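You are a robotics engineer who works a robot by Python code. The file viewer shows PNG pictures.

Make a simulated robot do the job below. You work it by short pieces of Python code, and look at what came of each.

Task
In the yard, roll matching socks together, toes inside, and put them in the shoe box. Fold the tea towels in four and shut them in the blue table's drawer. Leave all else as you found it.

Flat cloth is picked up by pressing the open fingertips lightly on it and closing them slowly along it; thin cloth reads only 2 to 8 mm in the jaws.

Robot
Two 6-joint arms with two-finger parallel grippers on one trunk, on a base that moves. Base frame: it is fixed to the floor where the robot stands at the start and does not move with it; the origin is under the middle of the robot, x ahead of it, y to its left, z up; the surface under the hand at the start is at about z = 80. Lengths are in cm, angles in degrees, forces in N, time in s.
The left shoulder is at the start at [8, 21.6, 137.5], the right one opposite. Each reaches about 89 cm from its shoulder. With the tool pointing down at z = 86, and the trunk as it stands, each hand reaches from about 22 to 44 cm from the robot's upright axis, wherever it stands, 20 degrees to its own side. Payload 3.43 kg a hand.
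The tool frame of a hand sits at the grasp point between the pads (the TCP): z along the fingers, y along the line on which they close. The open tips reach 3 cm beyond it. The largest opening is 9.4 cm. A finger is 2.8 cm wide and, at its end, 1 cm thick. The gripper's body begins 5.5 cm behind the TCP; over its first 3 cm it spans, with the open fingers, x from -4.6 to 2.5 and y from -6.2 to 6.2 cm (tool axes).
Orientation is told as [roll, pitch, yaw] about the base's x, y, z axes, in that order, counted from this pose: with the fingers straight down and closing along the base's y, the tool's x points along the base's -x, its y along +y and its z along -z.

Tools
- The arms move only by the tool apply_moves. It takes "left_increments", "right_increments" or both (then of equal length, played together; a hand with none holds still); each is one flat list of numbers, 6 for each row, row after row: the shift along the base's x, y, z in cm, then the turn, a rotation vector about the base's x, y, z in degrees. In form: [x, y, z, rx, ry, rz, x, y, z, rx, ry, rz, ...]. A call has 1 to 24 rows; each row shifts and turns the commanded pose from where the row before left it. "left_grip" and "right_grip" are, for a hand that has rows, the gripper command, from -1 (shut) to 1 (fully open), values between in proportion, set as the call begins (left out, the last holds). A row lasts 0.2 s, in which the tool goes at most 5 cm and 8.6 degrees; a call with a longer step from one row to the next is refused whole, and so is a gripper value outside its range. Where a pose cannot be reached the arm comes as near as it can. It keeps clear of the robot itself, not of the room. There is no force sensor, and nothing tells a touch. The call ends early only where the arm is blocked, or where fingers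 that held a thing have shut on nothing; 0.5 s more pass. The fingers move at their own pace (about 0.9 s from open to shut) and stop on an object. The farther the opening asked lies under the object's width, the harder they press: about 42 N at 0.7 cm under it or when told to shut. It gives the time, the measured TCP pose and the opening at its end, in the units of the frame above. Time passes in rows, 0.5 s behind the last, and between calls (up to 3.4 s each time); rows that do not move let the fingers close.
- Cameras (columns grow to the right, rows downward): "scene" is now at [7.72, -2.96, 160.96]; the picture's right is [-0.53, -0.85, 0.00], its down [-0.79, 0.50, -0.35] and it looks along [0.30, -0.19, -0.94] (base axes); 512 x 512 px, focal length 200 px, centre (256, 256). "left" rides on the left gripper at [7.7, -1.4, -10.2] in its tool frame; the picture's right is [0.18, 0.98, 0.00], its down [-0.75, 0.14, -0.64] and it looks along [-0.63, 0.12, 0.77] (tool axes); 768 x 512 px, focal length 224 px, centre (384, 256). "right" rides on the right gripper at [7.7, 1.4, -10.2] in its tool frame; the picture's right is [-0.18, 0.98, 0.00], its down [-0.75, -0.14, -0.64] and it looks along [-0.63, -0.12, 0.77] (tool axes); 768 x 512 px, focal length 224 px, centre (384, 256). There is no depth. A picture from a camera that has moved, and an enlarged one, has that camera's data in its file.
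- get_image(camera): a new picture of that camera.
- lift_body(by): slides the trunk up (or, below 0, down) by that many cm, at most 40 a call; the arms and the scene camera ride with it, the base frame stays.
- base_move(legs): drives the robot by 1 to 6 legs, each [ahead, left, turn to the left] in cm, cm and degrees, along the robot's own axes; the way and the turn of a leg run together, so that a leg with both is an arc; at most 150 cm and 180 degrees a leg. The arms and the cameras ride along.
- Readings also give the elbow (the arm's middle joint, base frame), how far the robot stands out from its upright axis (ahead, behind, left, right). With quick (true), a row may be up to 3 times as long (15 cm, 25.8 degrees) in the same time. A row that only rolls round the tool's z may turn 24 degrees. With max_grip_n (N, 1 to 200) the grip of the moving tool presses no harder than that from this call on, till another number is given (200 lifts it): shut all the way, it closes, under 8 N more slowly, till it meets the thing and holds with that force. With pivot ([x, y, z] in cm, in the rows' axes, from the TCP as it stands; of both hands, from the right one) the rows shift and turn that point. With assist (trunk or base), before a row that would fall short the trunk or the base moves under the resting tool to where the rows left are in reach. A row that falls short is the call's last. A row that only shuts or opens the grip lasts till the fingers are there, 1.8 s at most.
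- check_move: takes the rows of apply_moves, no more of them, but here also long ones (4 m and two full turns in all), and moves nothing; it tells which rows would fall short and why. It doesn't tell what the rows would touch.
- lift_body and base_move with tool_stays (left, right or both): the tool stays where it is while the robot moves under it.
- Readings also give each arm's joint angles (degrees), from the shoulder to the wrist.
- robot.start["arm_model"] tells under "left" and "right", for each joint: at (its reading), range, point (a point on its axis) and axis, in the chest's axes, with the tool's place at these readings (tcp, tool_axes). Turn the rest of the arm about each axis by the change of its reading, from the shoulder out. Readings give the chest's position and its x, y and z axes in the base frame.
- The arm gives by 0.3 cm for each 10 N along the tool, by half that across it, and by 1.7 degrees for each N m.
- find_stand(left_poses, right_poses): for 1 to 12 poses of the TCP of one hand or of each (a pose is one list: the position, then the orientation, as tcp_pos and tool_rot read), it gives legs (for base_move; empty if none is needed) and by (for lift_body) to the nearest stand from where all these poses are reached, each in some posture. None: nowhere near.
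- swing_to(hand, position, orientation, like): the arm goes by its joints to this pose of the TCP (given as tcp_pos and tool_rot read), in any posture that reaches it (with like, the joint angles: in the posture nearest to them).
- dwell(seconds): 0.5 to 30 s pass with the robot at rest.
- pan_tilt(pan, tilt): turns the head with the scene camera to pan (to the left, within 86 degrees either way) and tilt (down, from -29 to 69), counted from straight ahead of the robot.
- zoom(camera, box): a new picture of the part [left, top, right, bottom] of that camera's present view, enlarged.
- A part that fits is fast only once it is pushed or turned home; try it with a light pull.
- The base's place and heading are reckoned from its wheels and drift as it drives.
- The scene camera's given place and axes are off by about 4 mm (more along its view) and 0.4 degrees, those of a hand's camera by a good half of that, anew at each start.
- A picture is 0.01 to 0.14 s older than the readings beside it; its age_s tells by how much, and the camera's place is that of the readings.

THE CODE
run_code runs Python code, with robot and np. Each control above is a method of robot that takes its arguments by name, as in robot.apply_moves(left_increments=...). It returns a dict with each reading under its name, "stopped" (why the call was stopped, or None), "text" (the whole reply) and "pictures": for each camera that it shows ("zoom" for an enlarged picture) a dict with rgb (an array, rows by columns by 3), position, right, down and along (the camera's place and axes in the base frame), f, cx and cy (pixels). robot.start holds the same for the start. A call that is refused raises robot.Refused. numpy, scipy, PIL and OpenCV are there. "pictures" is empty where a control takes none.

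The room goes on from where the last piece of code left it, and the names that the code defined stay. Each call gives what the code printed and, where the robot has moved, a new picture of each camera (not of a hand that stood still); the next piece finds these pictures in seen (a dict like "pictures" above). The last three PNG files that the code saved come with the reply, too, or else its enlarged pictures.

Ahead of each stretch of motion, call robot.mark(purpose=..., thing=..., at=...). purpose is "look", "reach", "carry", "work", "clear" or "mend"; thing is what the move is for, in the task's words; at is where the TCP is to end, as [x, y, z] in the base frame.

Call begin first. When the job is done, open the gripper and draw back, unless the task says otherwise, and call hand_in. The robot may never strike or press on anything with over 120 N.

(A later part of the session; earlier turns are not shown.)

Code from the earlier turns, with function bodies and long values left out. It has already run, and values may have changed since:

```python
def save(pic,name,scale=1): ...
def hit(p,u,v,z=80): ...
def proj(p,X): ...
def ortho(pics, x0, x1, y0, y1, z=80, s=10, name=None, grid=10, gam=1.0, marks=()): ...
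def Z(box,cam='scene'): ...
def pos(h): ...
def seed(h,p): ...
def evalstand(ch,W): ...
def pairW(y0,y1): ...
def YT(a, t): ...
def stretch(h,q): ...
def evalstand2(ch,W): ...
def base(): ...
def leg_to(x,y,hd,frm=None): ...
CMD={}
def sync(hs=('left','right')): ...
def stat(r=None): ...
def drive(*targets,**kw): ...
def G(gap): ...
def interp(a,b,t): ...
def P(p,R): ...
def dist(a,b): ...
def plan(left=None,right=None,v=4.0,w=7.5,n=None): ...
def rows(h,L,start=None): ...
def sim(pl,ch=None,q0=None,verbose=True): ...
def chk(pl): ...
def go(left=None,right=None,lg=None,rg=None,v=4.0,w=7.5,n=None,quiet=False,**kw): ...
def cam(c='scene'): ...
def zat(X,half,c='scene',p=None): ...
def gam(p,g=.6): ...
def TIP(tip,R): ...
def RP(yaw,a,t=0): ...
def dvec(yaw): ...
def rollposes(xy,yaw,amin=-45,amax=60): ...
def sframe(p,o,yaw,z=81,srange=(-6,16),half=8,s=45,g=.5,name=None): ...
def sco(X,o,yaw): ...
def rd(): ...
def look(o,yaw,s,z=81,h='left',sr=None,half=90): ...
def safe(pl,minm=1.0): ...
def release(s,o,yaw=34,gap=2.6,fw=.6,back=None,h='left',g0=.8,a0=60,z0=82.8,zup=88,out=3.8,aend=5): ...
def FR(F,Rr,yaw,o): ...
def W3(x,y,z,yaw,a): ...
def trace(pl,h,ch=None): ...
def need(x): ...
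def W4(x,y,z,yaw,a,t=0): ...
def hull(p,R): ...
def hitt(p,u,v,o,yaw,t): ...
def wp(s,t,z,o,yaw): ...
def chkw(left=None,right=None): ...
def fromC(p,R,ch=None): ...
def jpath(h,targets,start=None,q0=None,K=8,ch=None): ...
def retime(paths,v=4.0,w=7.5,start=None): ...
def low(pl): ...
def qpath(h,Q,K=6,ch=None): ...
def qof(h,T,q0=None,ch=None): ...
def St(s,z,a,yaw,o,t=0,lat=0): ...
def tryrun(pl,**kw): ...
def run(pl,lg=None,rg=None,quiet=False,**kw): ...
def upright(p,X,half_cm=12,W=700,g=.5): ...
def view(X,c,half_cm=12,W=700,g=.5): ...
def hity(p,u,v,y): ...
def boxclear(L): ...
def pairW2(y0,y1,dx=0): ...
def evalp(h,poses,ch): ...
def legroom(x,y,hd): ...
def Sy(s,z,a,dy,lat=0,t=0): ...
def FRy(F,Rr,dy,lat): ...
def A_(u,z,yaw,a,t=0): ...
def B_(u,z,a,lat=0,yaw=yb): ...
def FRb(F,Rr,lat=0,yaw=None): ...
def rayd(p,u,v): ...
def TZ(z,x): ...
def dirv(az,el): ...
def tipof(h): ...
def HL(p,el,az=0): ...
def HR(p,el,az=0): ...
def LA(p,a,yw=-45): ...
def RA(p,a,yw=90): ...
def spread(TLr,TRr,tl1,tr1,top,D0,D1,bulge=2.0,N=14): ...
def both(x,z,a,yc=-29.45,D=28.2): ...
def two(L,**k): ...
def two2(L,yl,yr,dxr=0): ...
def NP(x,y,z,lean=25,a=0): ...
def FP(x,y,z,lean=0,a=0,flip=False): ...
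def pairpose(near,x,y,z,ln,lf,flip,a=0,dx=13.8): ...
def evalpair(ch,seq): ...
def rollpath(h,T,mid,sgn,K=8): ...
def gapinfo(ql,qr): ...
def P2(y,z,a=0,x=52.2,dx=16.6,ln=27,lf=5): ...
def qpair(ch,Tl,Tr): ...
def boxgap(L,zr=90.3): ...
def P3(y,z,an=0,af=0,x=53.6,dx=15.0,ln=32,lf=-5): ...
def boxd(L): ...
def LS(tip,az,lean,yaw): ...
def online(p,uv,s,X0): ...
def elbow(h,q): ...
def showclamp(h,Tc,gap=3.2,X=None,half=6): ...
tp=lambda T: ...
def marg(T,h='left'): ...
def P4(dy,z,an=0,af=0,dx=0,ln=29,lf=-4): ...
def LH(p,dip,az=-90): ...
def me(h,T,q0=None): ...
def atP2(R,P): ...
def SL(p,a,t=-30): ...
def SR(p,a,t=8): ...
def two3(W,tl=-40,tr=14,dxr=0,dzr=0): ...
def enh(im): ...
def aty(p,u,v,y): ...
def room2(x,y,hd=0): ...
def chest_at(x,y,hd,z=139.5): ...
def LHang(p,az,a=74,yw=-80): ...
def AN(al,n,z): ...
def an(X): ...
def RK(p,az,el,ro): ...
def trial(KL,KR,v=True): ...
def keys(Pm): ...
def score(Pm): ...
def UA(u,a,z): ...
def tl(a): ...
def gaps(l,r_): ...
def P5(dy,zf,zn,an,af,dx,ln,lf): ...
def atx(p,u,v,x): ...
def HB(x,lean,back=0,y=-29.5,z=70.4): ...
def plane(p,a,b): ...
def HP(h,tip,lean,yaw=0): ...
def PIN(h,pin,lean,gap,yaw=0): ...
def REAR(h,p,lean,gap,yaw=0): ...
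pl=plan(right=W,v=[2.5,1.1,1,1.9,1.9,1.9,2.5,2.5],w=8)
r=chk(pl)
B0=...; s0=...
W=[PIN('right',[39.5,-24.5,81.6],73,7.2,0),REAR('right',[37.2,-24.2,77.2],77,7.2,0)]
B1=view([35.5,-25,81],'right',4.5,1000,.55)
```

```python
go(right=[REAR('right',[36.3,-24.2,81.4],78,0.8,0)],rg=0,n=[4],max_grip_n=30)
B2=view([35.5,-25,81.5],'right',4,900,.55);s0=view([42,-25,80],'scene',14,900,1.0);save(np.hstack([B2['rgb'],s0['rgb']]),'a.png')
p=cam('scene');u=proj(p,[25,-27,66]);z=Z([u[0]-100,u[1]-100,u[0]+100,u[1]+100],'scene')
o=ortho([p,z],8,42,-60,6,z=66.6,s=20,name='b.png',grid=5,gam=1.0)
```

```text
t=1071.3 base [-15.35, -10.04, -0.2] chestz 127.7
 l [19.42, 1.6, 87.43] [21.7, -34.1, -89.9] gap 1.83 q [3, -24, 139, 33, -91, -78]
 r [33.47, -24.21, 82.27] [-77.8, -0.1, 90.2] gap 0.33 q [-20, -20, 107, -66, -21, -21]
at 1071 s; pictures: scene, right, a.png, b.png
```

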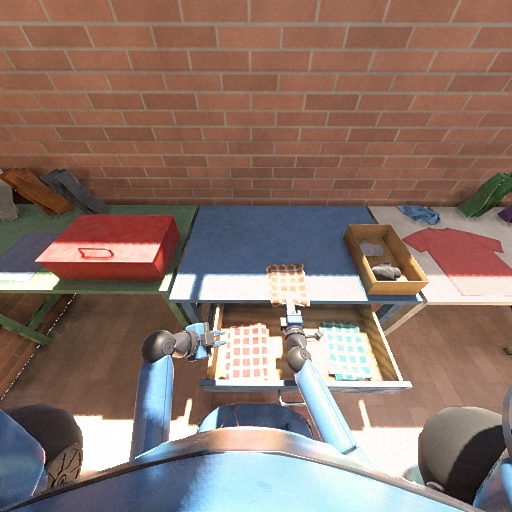

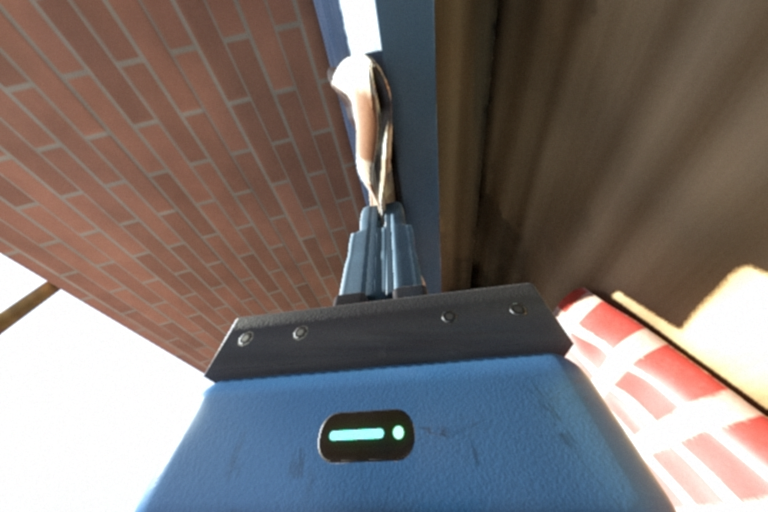

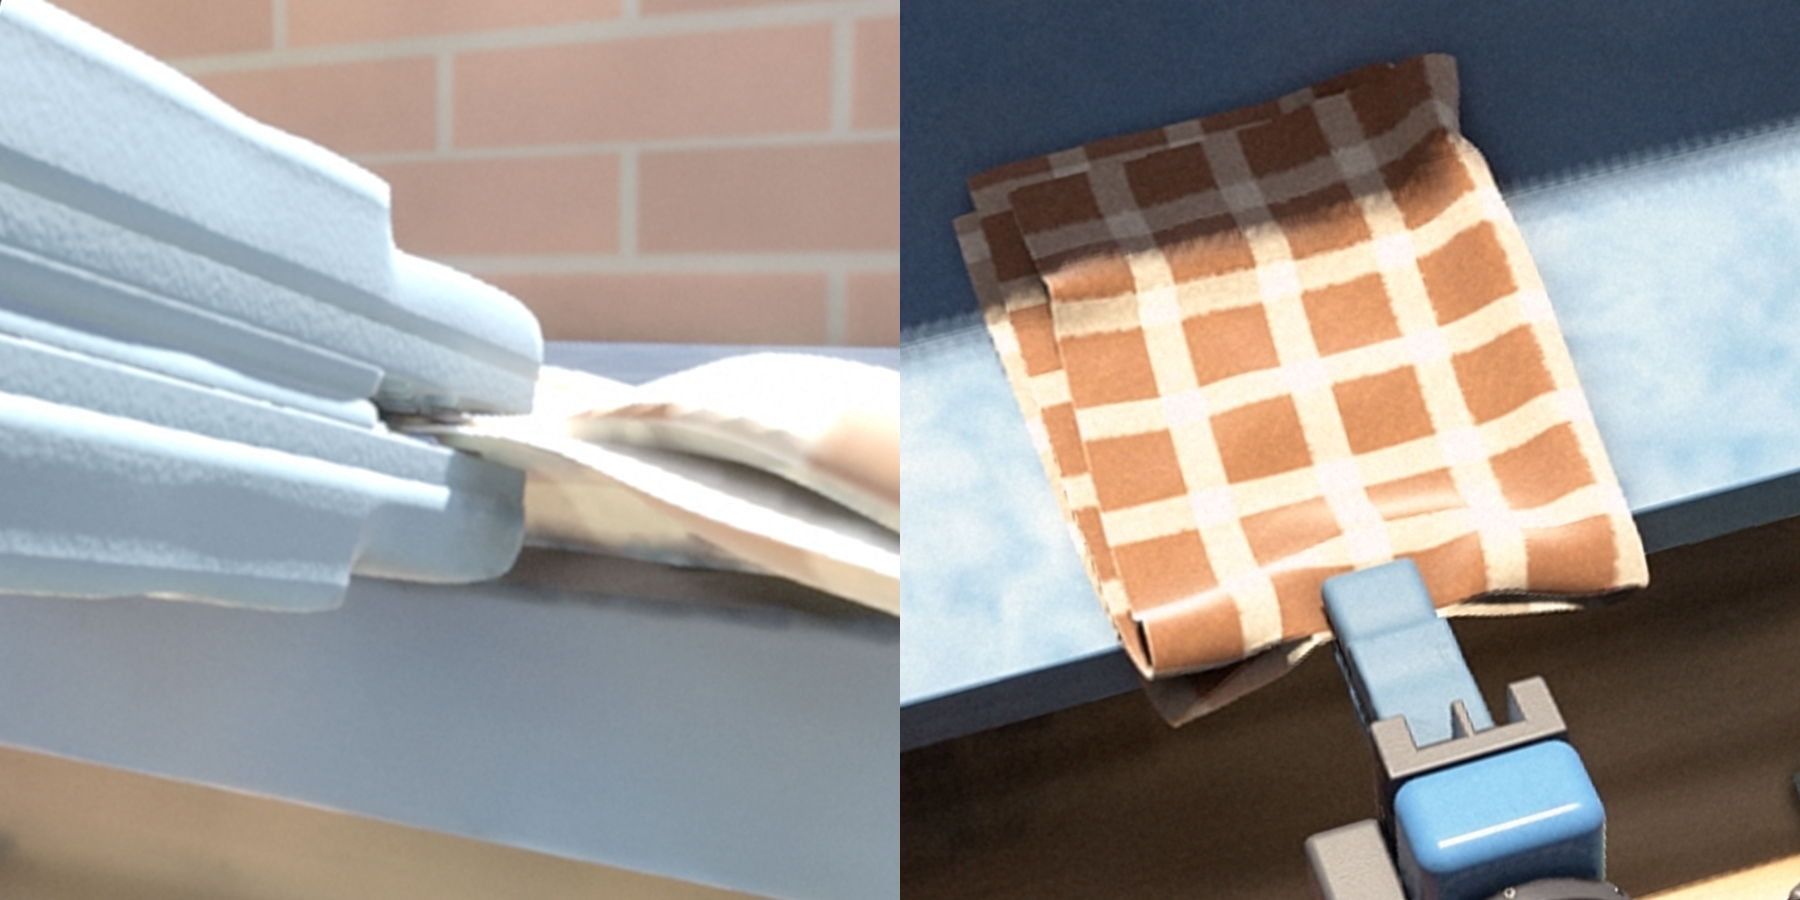

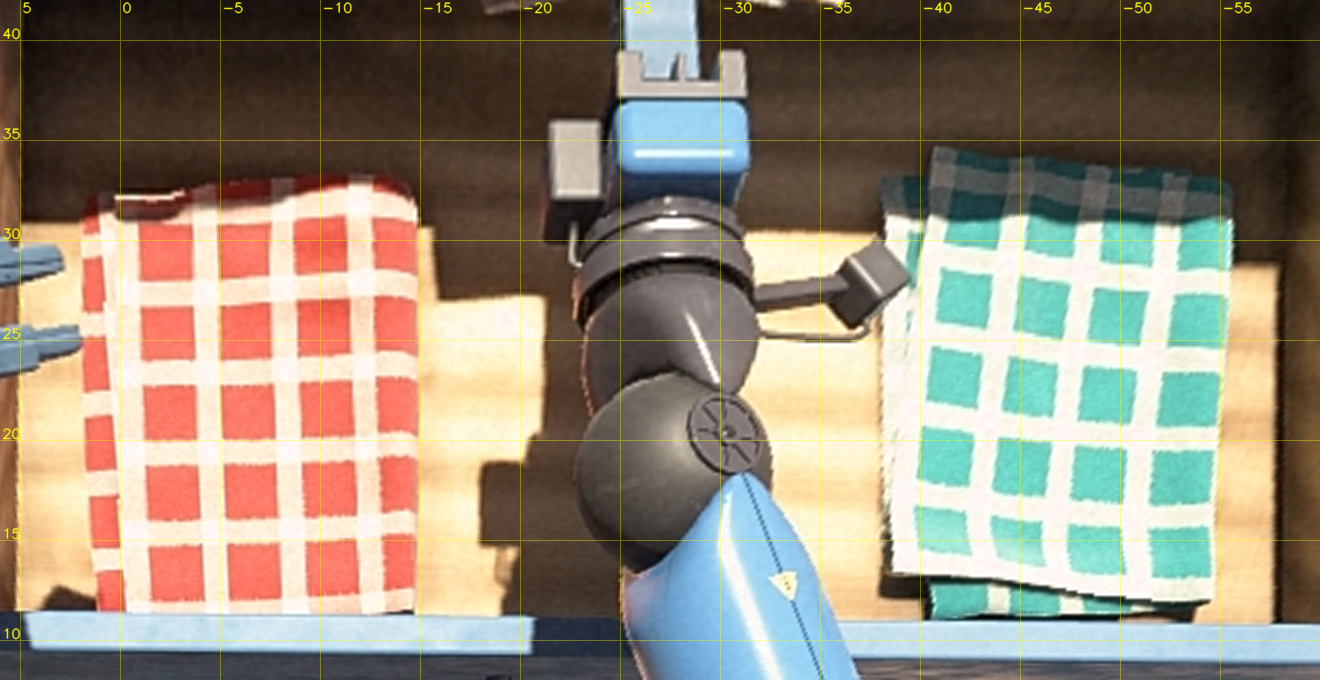

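```python
yb=-26.3
robot.mark(purpose='carry',thing='brown tea towel',at=[16,yb,73])
W=[HP('right',[35.7,-24.8,87.5],65),HP('right',[34.8,-25.6,94.5],52),HP('right',[33.8,yb,100.5],44),HP('right',[33.2,yb,95],34),HP('right',[34.8,yb,88.3],23)]
pl=plan(right=W,v=2.6,w=7);sim(pl);r=chk(pl)
if 'every row' in r['text']:
    run(pl)
    B=view([34,-28,78],'right',13,900,.55);A=view([34,-26,77],'left',13,900,.6);save(np.hstack([B['rgb'],A['rgb']]),'b.png')
    s0=view([34,-26,78],'scene',14,900,.7);save(s0,'c.png')
```

```text
sim rows 14 {'right': 'err 0.0 margin 2 step 22 q [ -10    5  125   -4 -108  -82]'} armgap 18.1
check: every row is in reach
t=1074.8 base [-15.35, -10.04, -0.2] chestz 127.7
 l [19.41, 1.6, 87.43] [21.7, -34.1, -90.0] gap 1.83 q [3, -24, 139, 33, -91, -78]
 r [33.58, -26.31, 90.9] [-23.2, 0.0, 89.8] gap 0.33 q [-10, 5, 125, -4, -108, -82]
at 1078 s; pictures: scene, right, b.png, c.png
```

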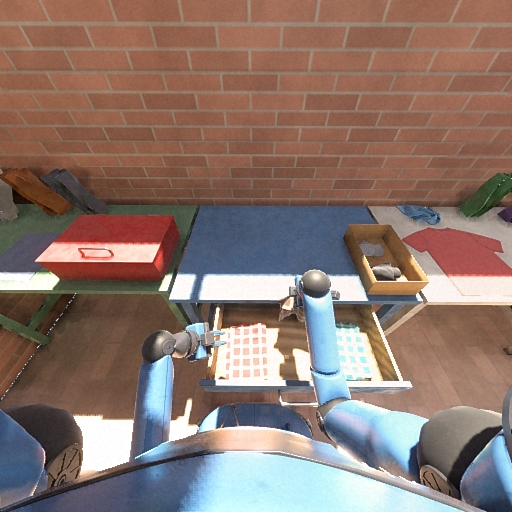

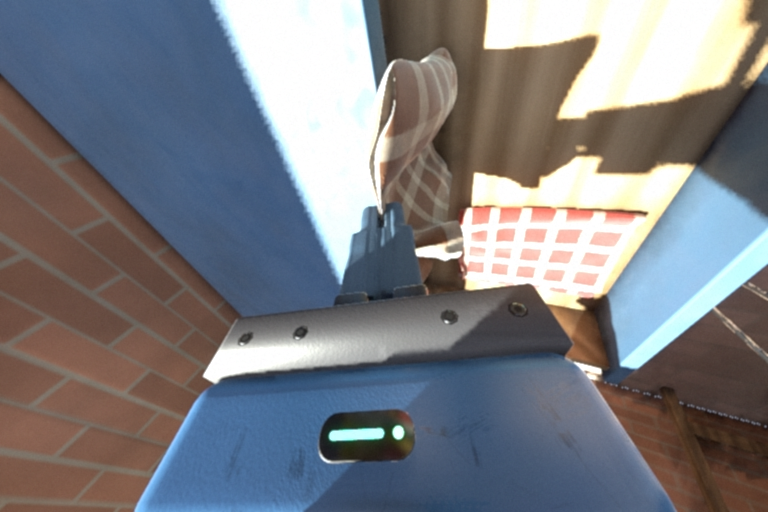

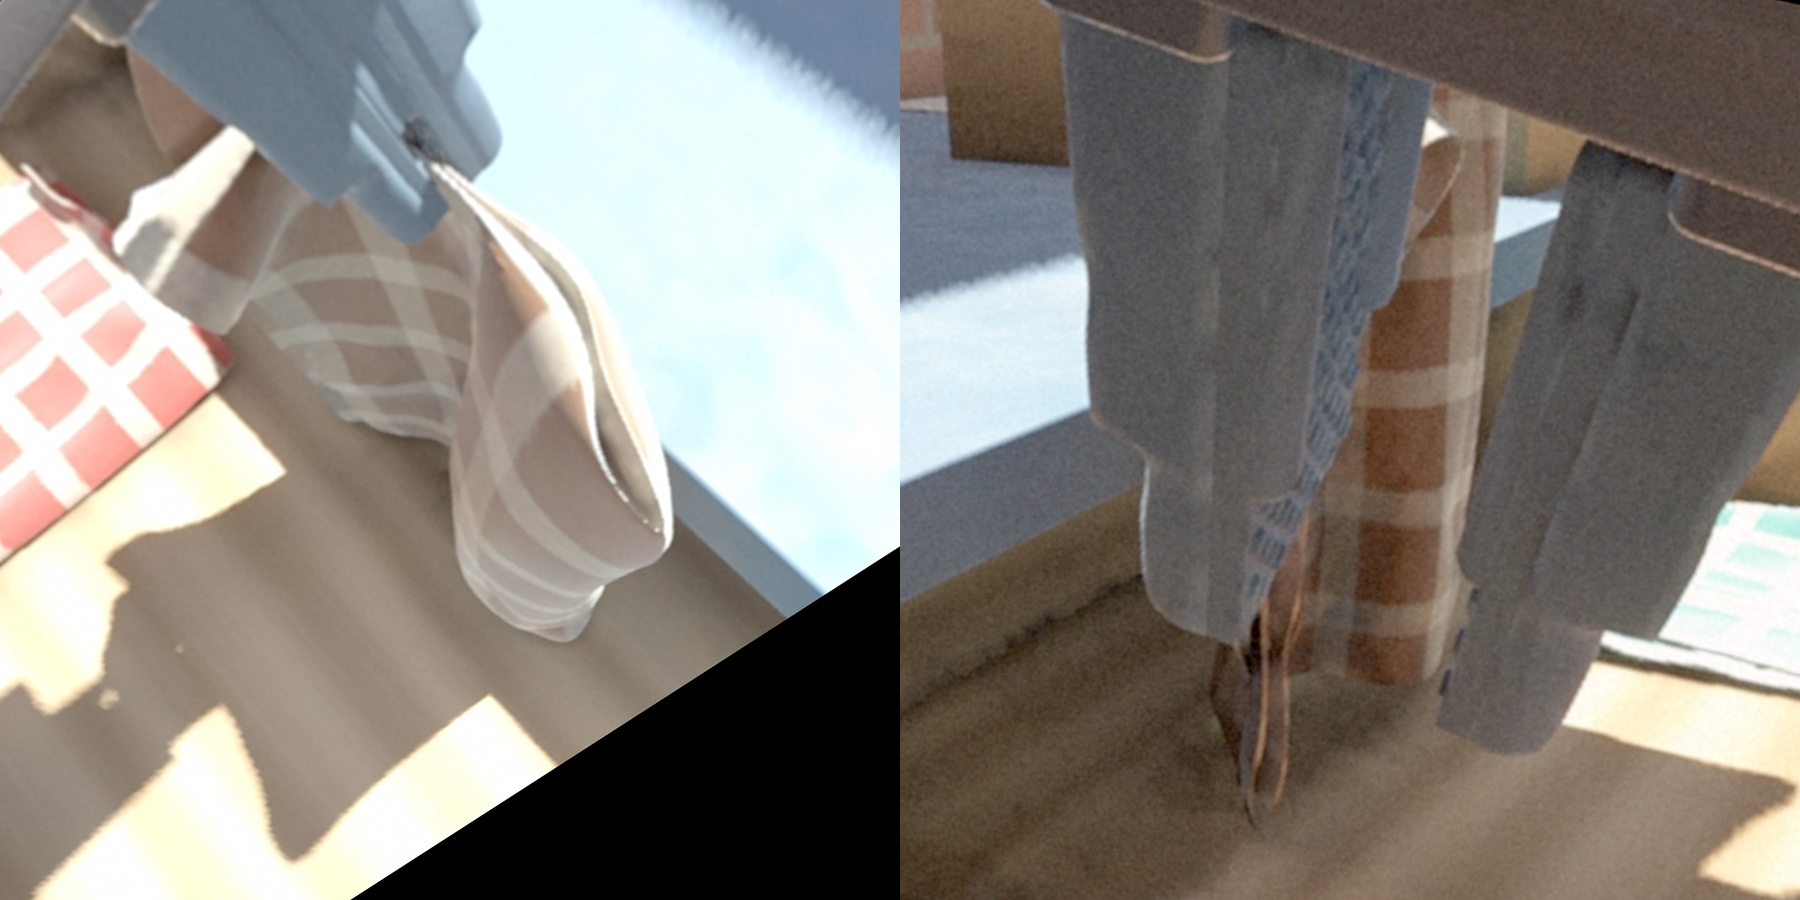

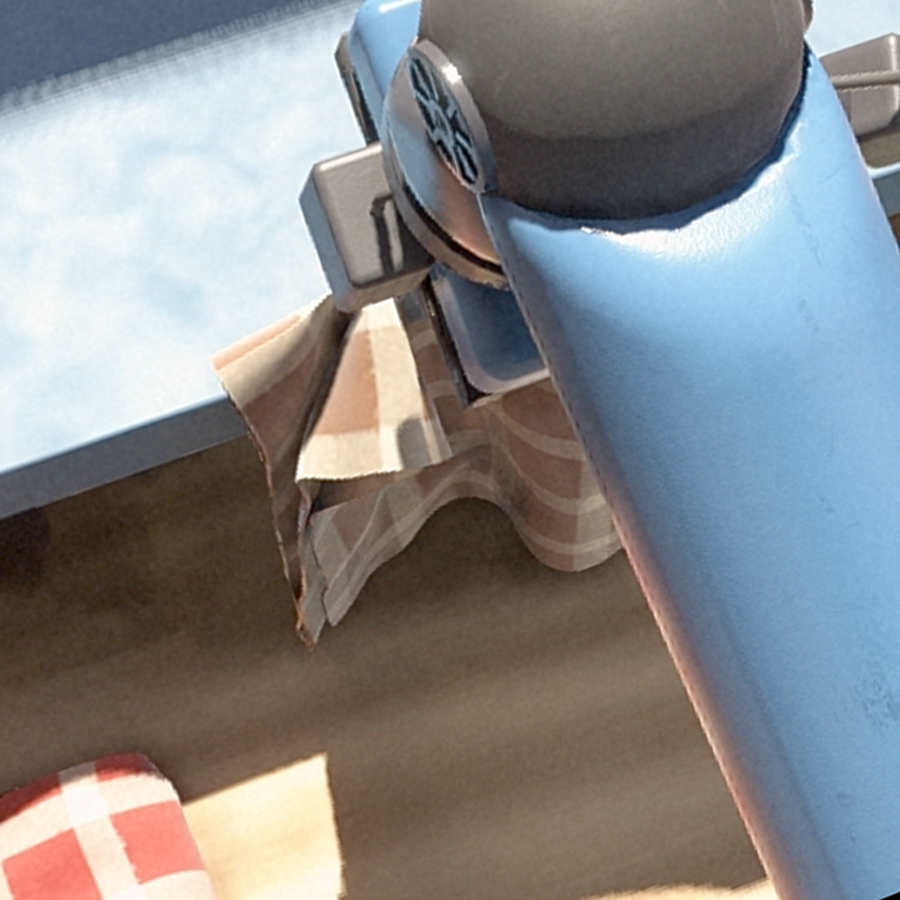

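```python
print(stat() if callable(stat) else stat)
for c in ['scene','left','right']:
    r=robot.get_image(camera=c)
    p=r['pictures'][c]
    from PIL import Image
    Image.fromarray(p['rgb']).save(f'/tmp/{c}_now.png')
```

```text
t=1074.8 base [-15.35, -10.04, -0.2] chestz 127.7
 l [19.41, 1.6, 87.43] [21.7, -34.1, -90.0] gap 1.83 q [3, -24, 139, 33, -91, -78]
 r [33.58, -26.31, 90.9] [-23.2, 0.0, 89.8] gap 0.33 q [-10, 5, 125, -4, -108, -82]
None
at 1078 s; pictures: scene_now.png, left_now.png, right_now.png
```

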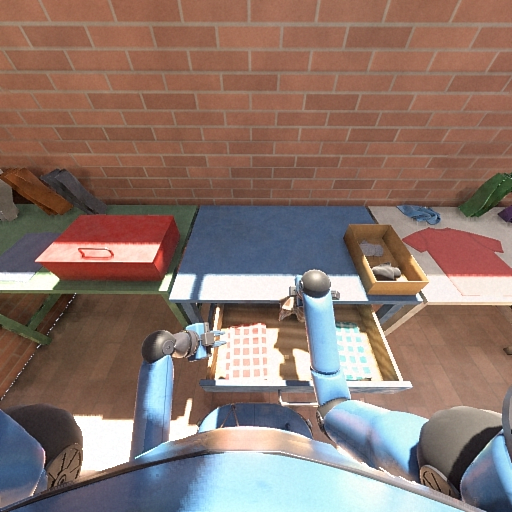

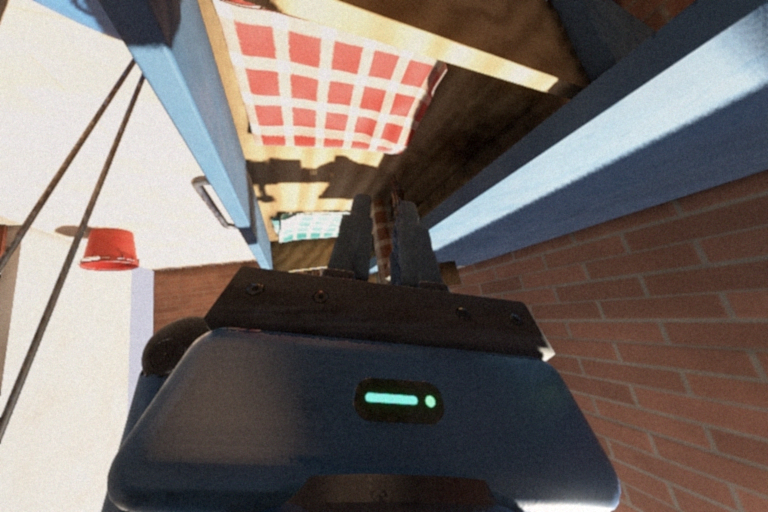

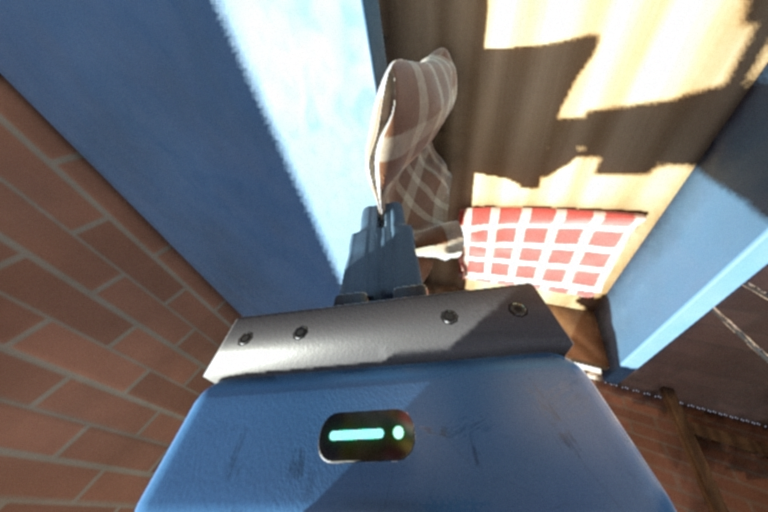

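```python
yb=-26.3
wp=[HP('right',[35.3,yb,87],20),HP('right',[31.5,yb,85.3],18),HP('right',[27.5,yb,82.3],14),HP('right',[23.3,yb,78],8)]
wp2=[HP('right',[19.5,yb,73.8],2),HP('right',[16,yb,70.3],-3)]
pl=plan(right=wp+wp2,v=2.2)
r=chk(pl)
if 'every row' in r['text']:
    robot.mark(purpose='carry',thing='brown tea towel',at=[float(x) for x in wp2[-1][0]])
    run(pl)
    a=view([24,yb,68],'left',18,700);b=view([24,yb,68],'scene',22,700);c=view([24,yb,68],'right',16,700)
    Image.fromarray(a['rgb']).save('/tmp/a.png');Image.fromarray(b['rgb']).save('/tmp/b.png');Image.fromarray(c['rgb']).save('/tmp/c.png')
```

```text
check: every row is in reach
t=1081.0 base [-15.35, -10.04, -0.2] chestz 127.7
 l [19.42, 1.6, 87.43] [21.7, -34.1, -89.9] gap 1.83 q [3, -24, 139, 33, -91, -78]
 r [16.09, -26.28, 73.18] [3.0, -0.1, 89.8] gap 0.33 q [-13, -16, 116, 1, -103, -77]
at 1081 s; pictures: scene, right, a.png, b.png, c.png
```

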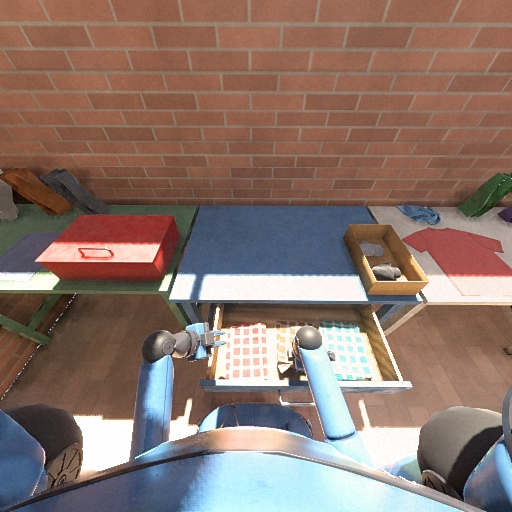

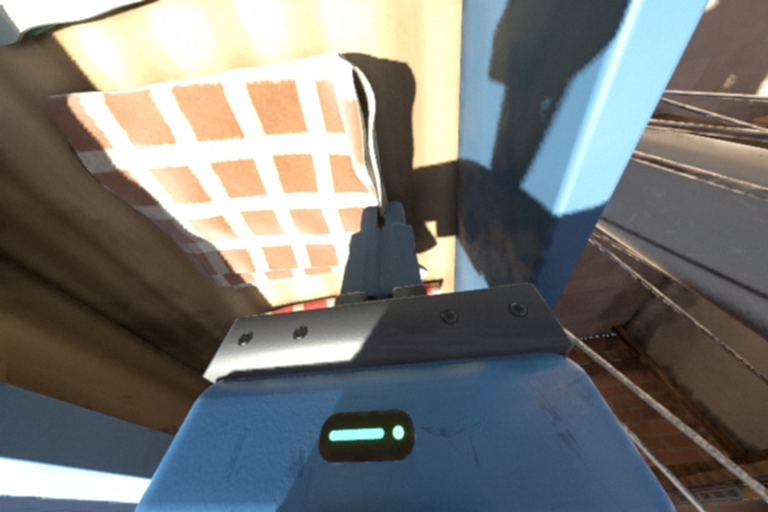

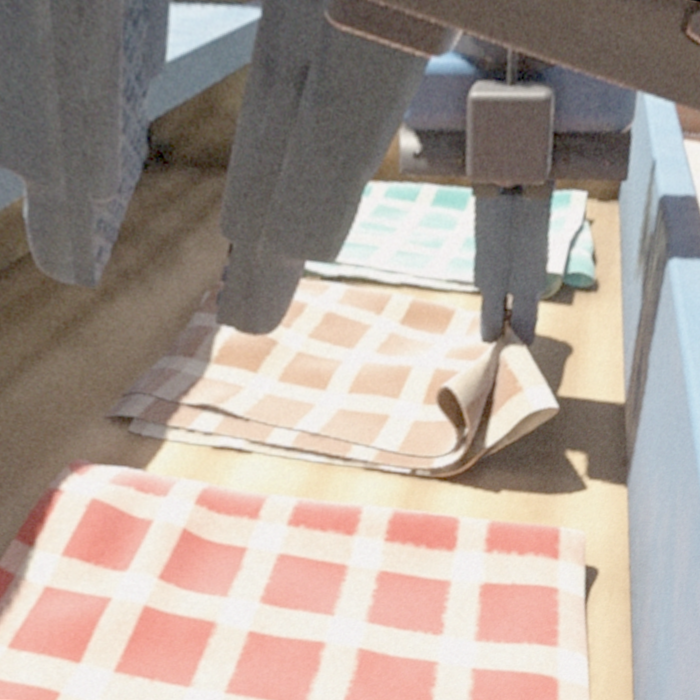

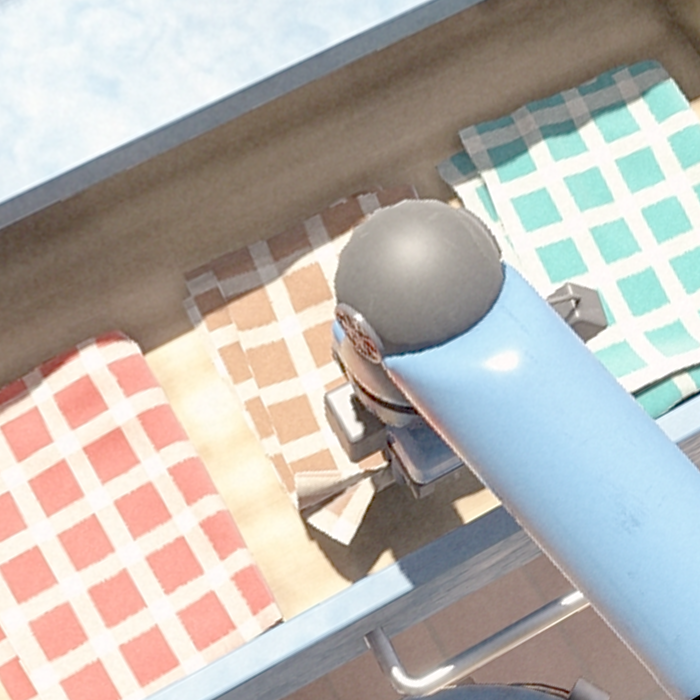

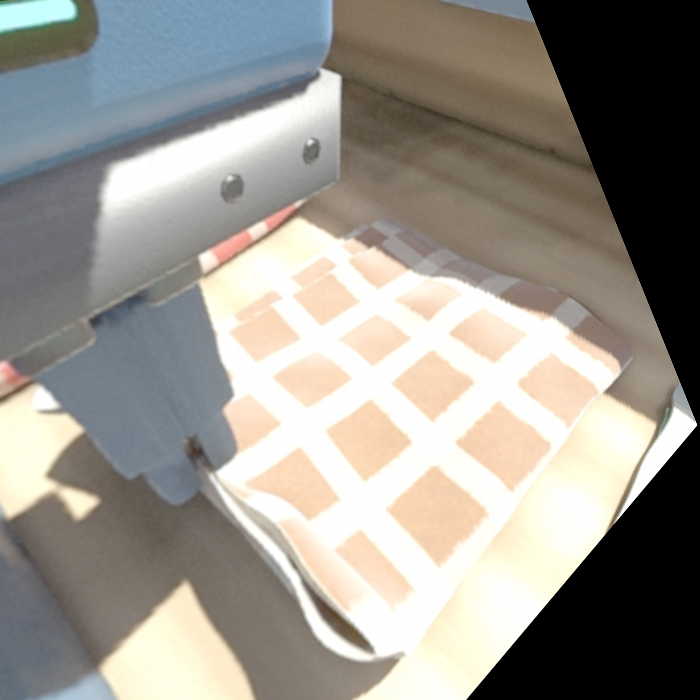

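```python
a=view([17,-21,68],'left',6,700,.7);b=view([17,-21,68],'scene',8,700,.8)
Image.fromarray(a['rgb']).save('/tmp/a.png');Image.fromarray(b['rgb']).save('/tmp/b.png')
```

```text
at 1081 s; pictures: a.png, b.png
```

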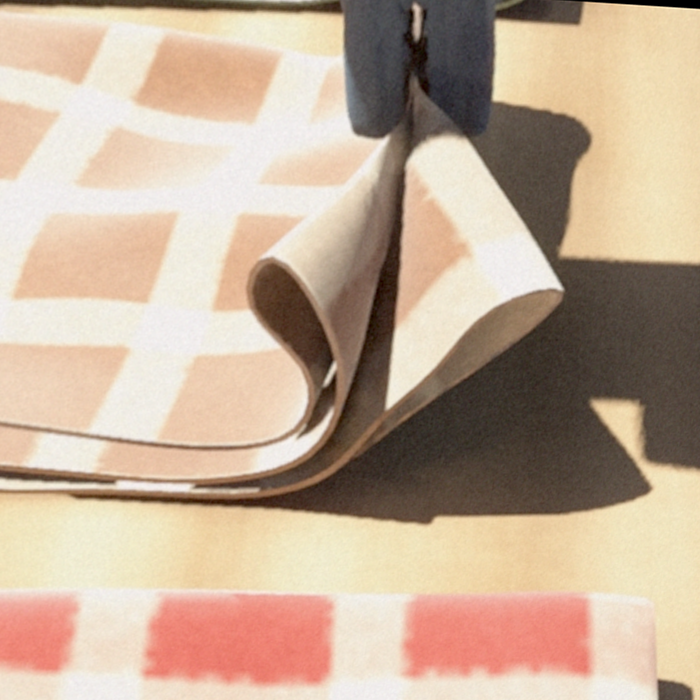

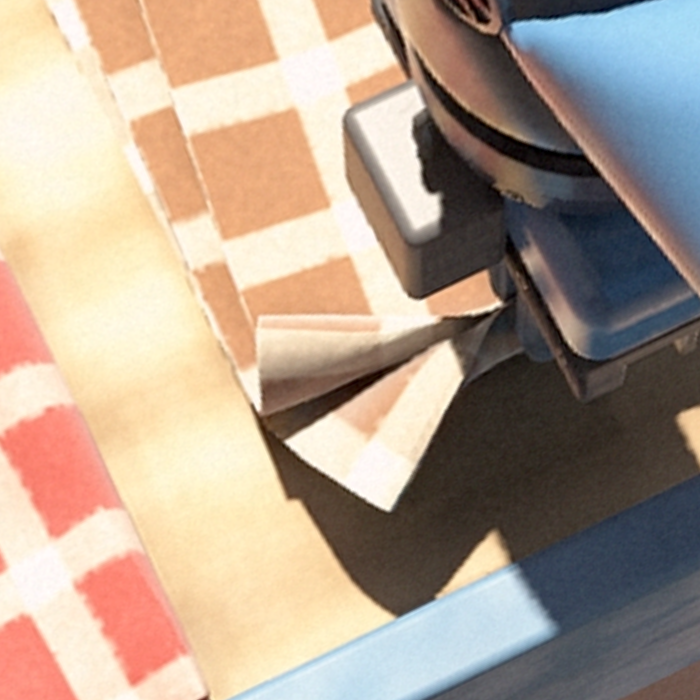

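```python
wp=[HP('right',[15.0,yb,69.2],-6),HP('right',[13.8,yb,68.4],-9)]
pl=plan(right=wp,v=1.0)
for p_,R_ in pl['right']:
    H=hull(p_,R_);m=H[:,0]<10.3
    print(np.round(p_+3*R_[:,2],1),np.round(H[m,2].min(),2) if m.any() else None)
r=chk(pl)
if 'every row' in r['text']:
    robot.mark(purpose='carry',thing='brown tea towel',at=[float(x) for x in wp[-1][0]])
    run(pl)
    a=view([16,-21,68],'left',7,700,.7);b=view([17,-21,68],'scene',9,700,.8)
    Image.fromarray(a['rgb']).save('/tmp/a.png');Image.fromarray(b['rgb']).save('/tmp/b.png')
```

```text
[ 15.5 -26.3  69.7] 78.71
[ 15.  -26.3  69.2] 78.3
[ 14.4 -26.3  68.8] 78.04
[ 13.8 -26.3  68.4] 77.77
check: every row is in reach
t=1082.2 base [-15.35, -10.04, -0.2] chestz 127.7
 l [19.42, 1.6, 87.43] [21.7, -34.1, -89.9] gap 1.83 q [3, -24, 139, 33, -91, -78]
 r [14.27, -26.3, 71.3] [8.9, 0.0, 89.8] gap 0.33 q [-13, -16, 112, 2, -105, -77]
at 1082 s; pictures: scene, right, a.png, b.png
```

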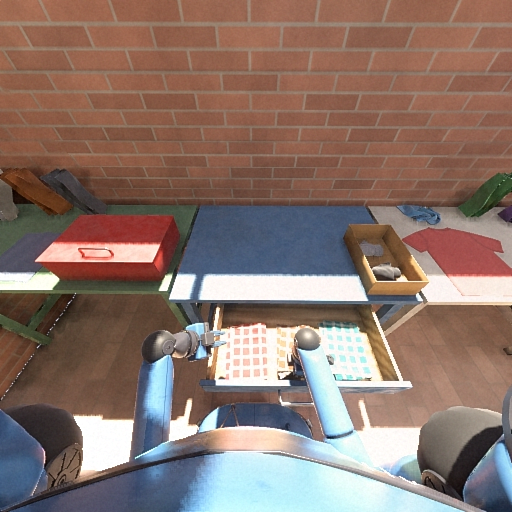

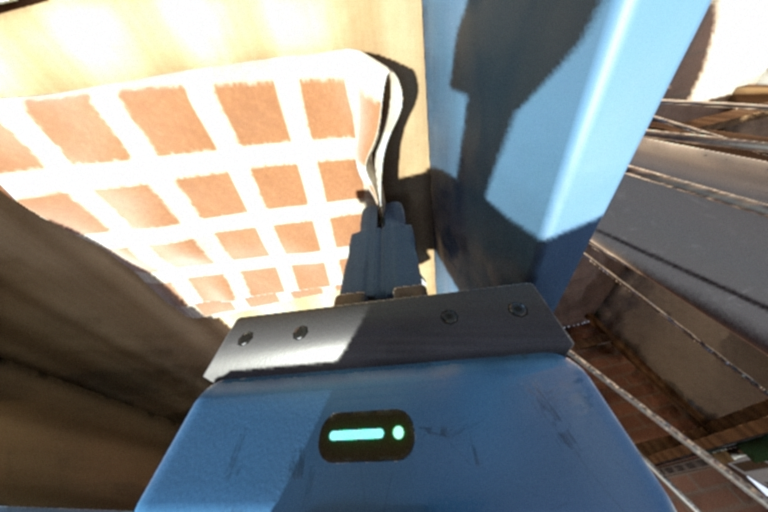

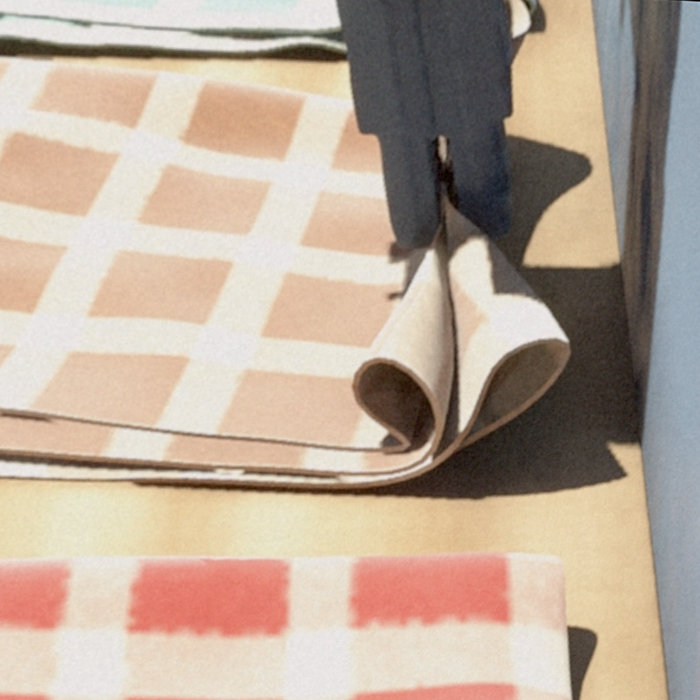

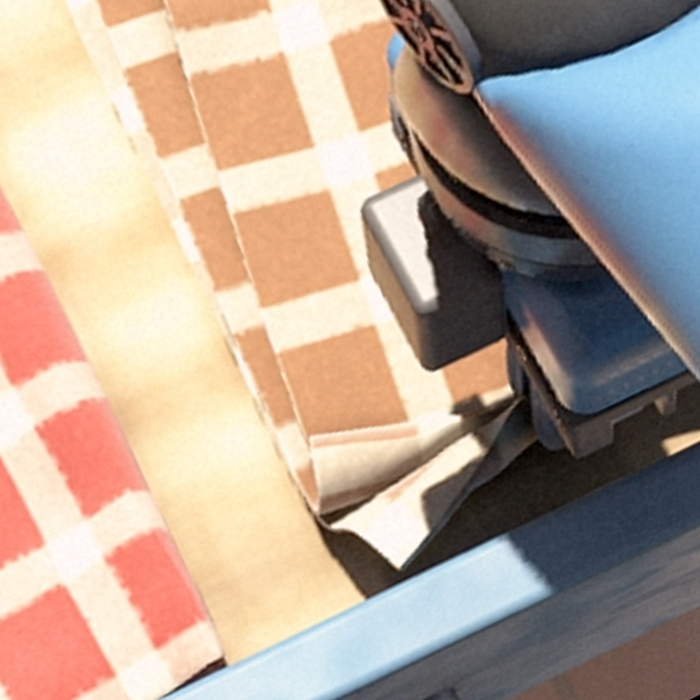

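```python
wp=[HP('right',[13.6,yb,68.4],-9.5),HP('right',[12.7,yb,68.6],-11),HP('right',[12.6,yb,70.5],-10),HP('right',[13.3,yb,74.5],-4)]
pl=plan(right=wp,v=[1,.5,.8,2],n=[3,0,0,0])
r=chk(pl)
if 'every row' in r['text']:
    robot.mark(purpose='clear',thing='brown tea towel',at=[float(x) for x in wp[-1][0]])
    run(pl,rg=1.8,max_grip_n=200)
    a=view([16,-21,68],'left',8,700,.7);b=view([17,-23,68],'scene',12,700,.8)
    Image.fromarray(a['rgb']).save('/tmp/a.png');Image.fromarray(b['rgb']).save('/tmp/b.png')
```

```text
check: every row is in reach
t=1084.9 base [-15.35, -10.04, -0.2] chestz 127.7
 l [19.41, 1.6, 87.43] [21.7, -34.1, -90.0] gap 1.83 q [3, -24, 139, 33, -91, -78]
 r [13.49, -26.3, 77.44] [3.9, -0.1, 89.7] gap 1.83 q [-14, -19, 126, 1, -111, -76]
at 1085 s; pictures: scene, right, a.png, b.png
```

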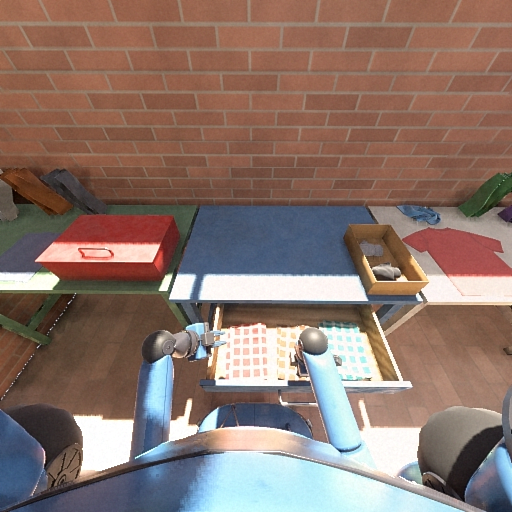

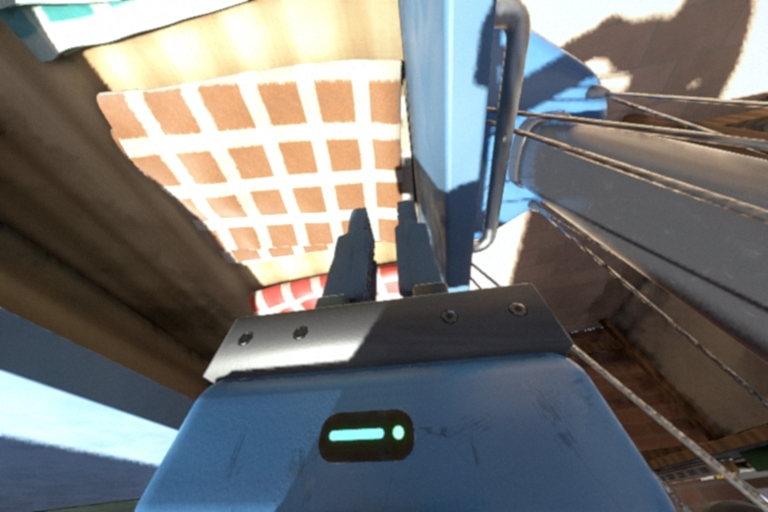

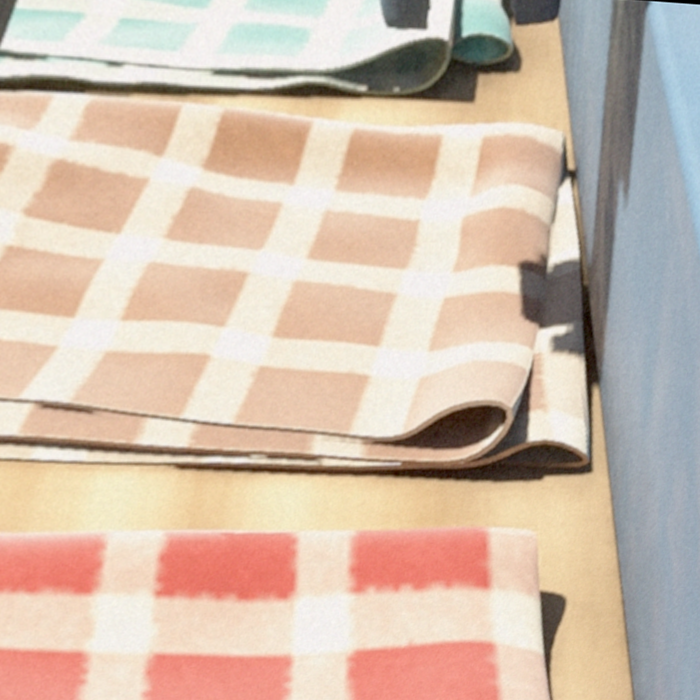

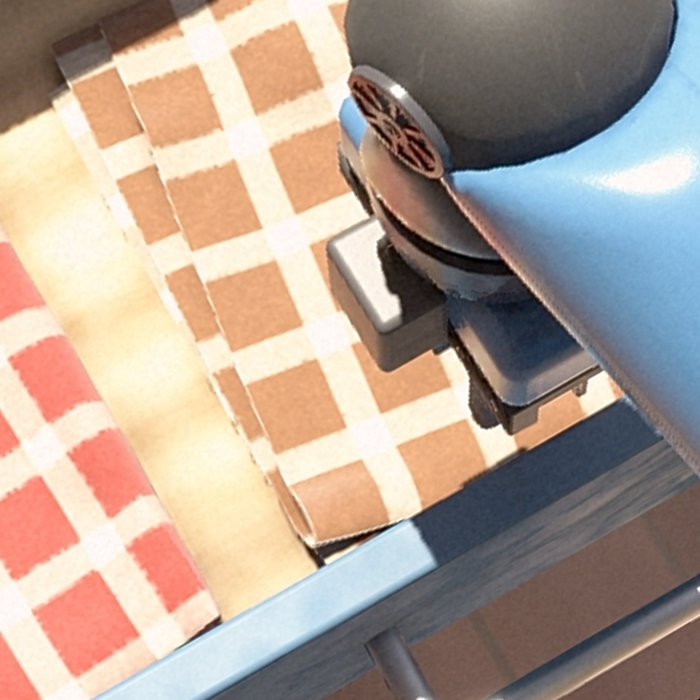

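```python
print([ (j['range']) for j in robot.start['arm_model']['right']['joints']] if 'joints' in robot.start['arm_model']['right'] else robot.start['arm_model']['right'])
ps=Z([190,270,430,430],'scene')
pr=cam('right');pl_=cam('left')
ortho([ps],0,45,-65,10,z=66.5,s=12,name='/tmp/a.png',grid=5,gam=1.2)
ortho([pr],5,45,-45,-10,z=66.5,s=20,name='/tmp/b.png',grid=5,gam=1.0)
Image.fromarray(ps['rgb']).save('/tmp/c.png');print(ps['rgb'].shape)
```

```text
{'at': [28.85, 9.57, 0.0, 104.42, 0.0, -114.01, -28.85], 'range': [[-107.0, 107.0], [-66.0, 124.0], [0.0, 0.0], [2.0, 147.0], [-164.0, 164.0], [-115.0, 115.0], [-172.0, 172.0]], 'point': [[7.97, -21.55, 10.21], [7.97, -21.55, 0.02], [9.56, -22.42, -10.7], [16.45, -26.22, -35.1], [25.9, -31.43, -34.35], [43.18, -40.95, -25.56], [43.18, -40.95, -32.56]], 'axis': [[0.0002, -0.0001, -1.0], [-0.4825, -0.8759, 0.0], [0.0, 0.0, 0.0], [-0.4825, -0.8759, 0.0], [0.8002, -0.4408, 0.4067], [-0.4825, -0.8759, 0.0], [-0.0002, 0.0001, -1.0]], 'slides': [False, False, False, False, False, False, False], 'tcp': [43.18, -40.94, -46.06], 'tool_axes': [[-1.0, 0.0, 0.0002], [0.0, 1.0, 0.0001], [-0.0002, 0.0001, -1.0]]}
(512, 512, 3)
at 1085 s; pictures: a.png, b.png, c.png
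```

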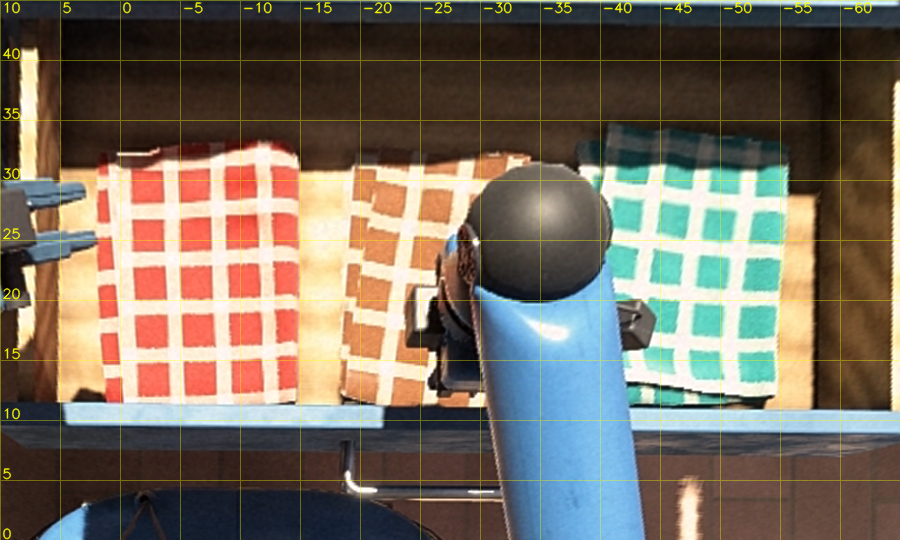

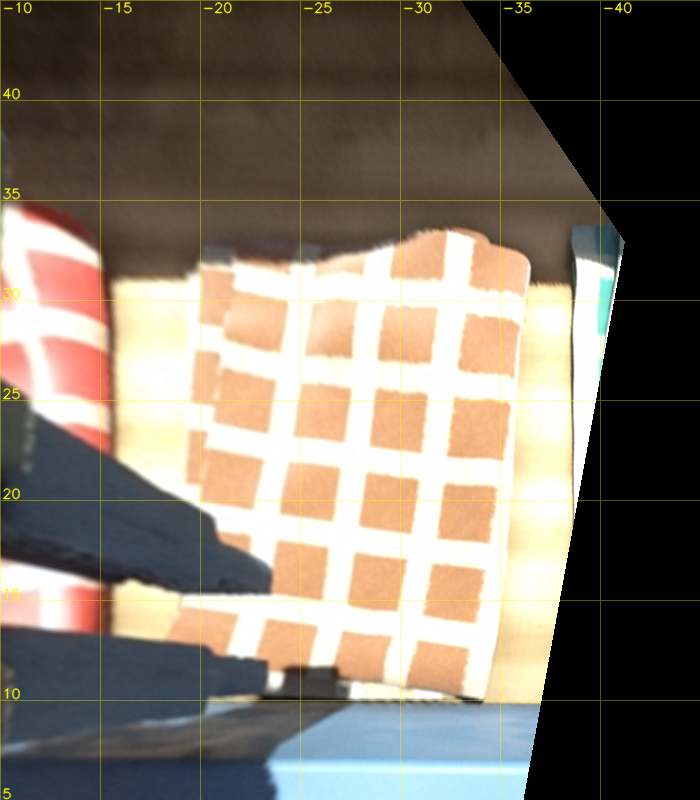

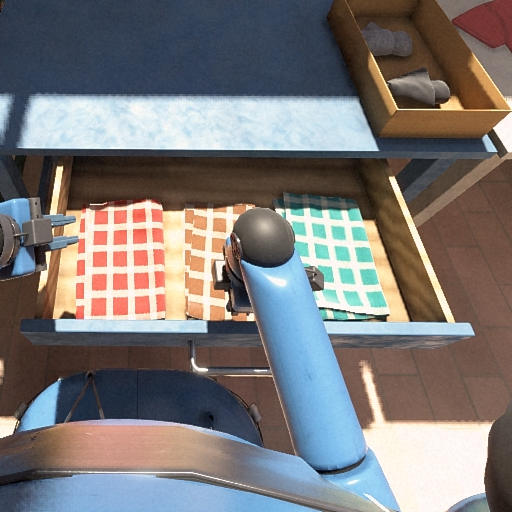

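```python
a=view([5,-27,70.4],'right',9,700,.8);b=view([5,-25,70.4],'scene',9,700,.8);c=view([5,-27,70.4],'left',10,700,.8)
o=[ortho([p],-2,14,-38,-16,z=70.4,s=25,grid=2) for p in (a,b,c)]
Image.fromarray(np.hstack(o)).save('/tmp/a.png')
ps=Z([230,270,370,330],'scene');
o1=ortho([ps],30,44,-45,-5,z=80,s=25,grid=2)
o2=ortho([Z([230,350,370,420],'scene')],2,16,-45,-5,z=76.8,s=25,grid=2)
Image.fromarray(np.vstack([o1,o2])).save('/tmp/b.png')
```

```text
at 1085 s; pictures: a.png, b.png
```

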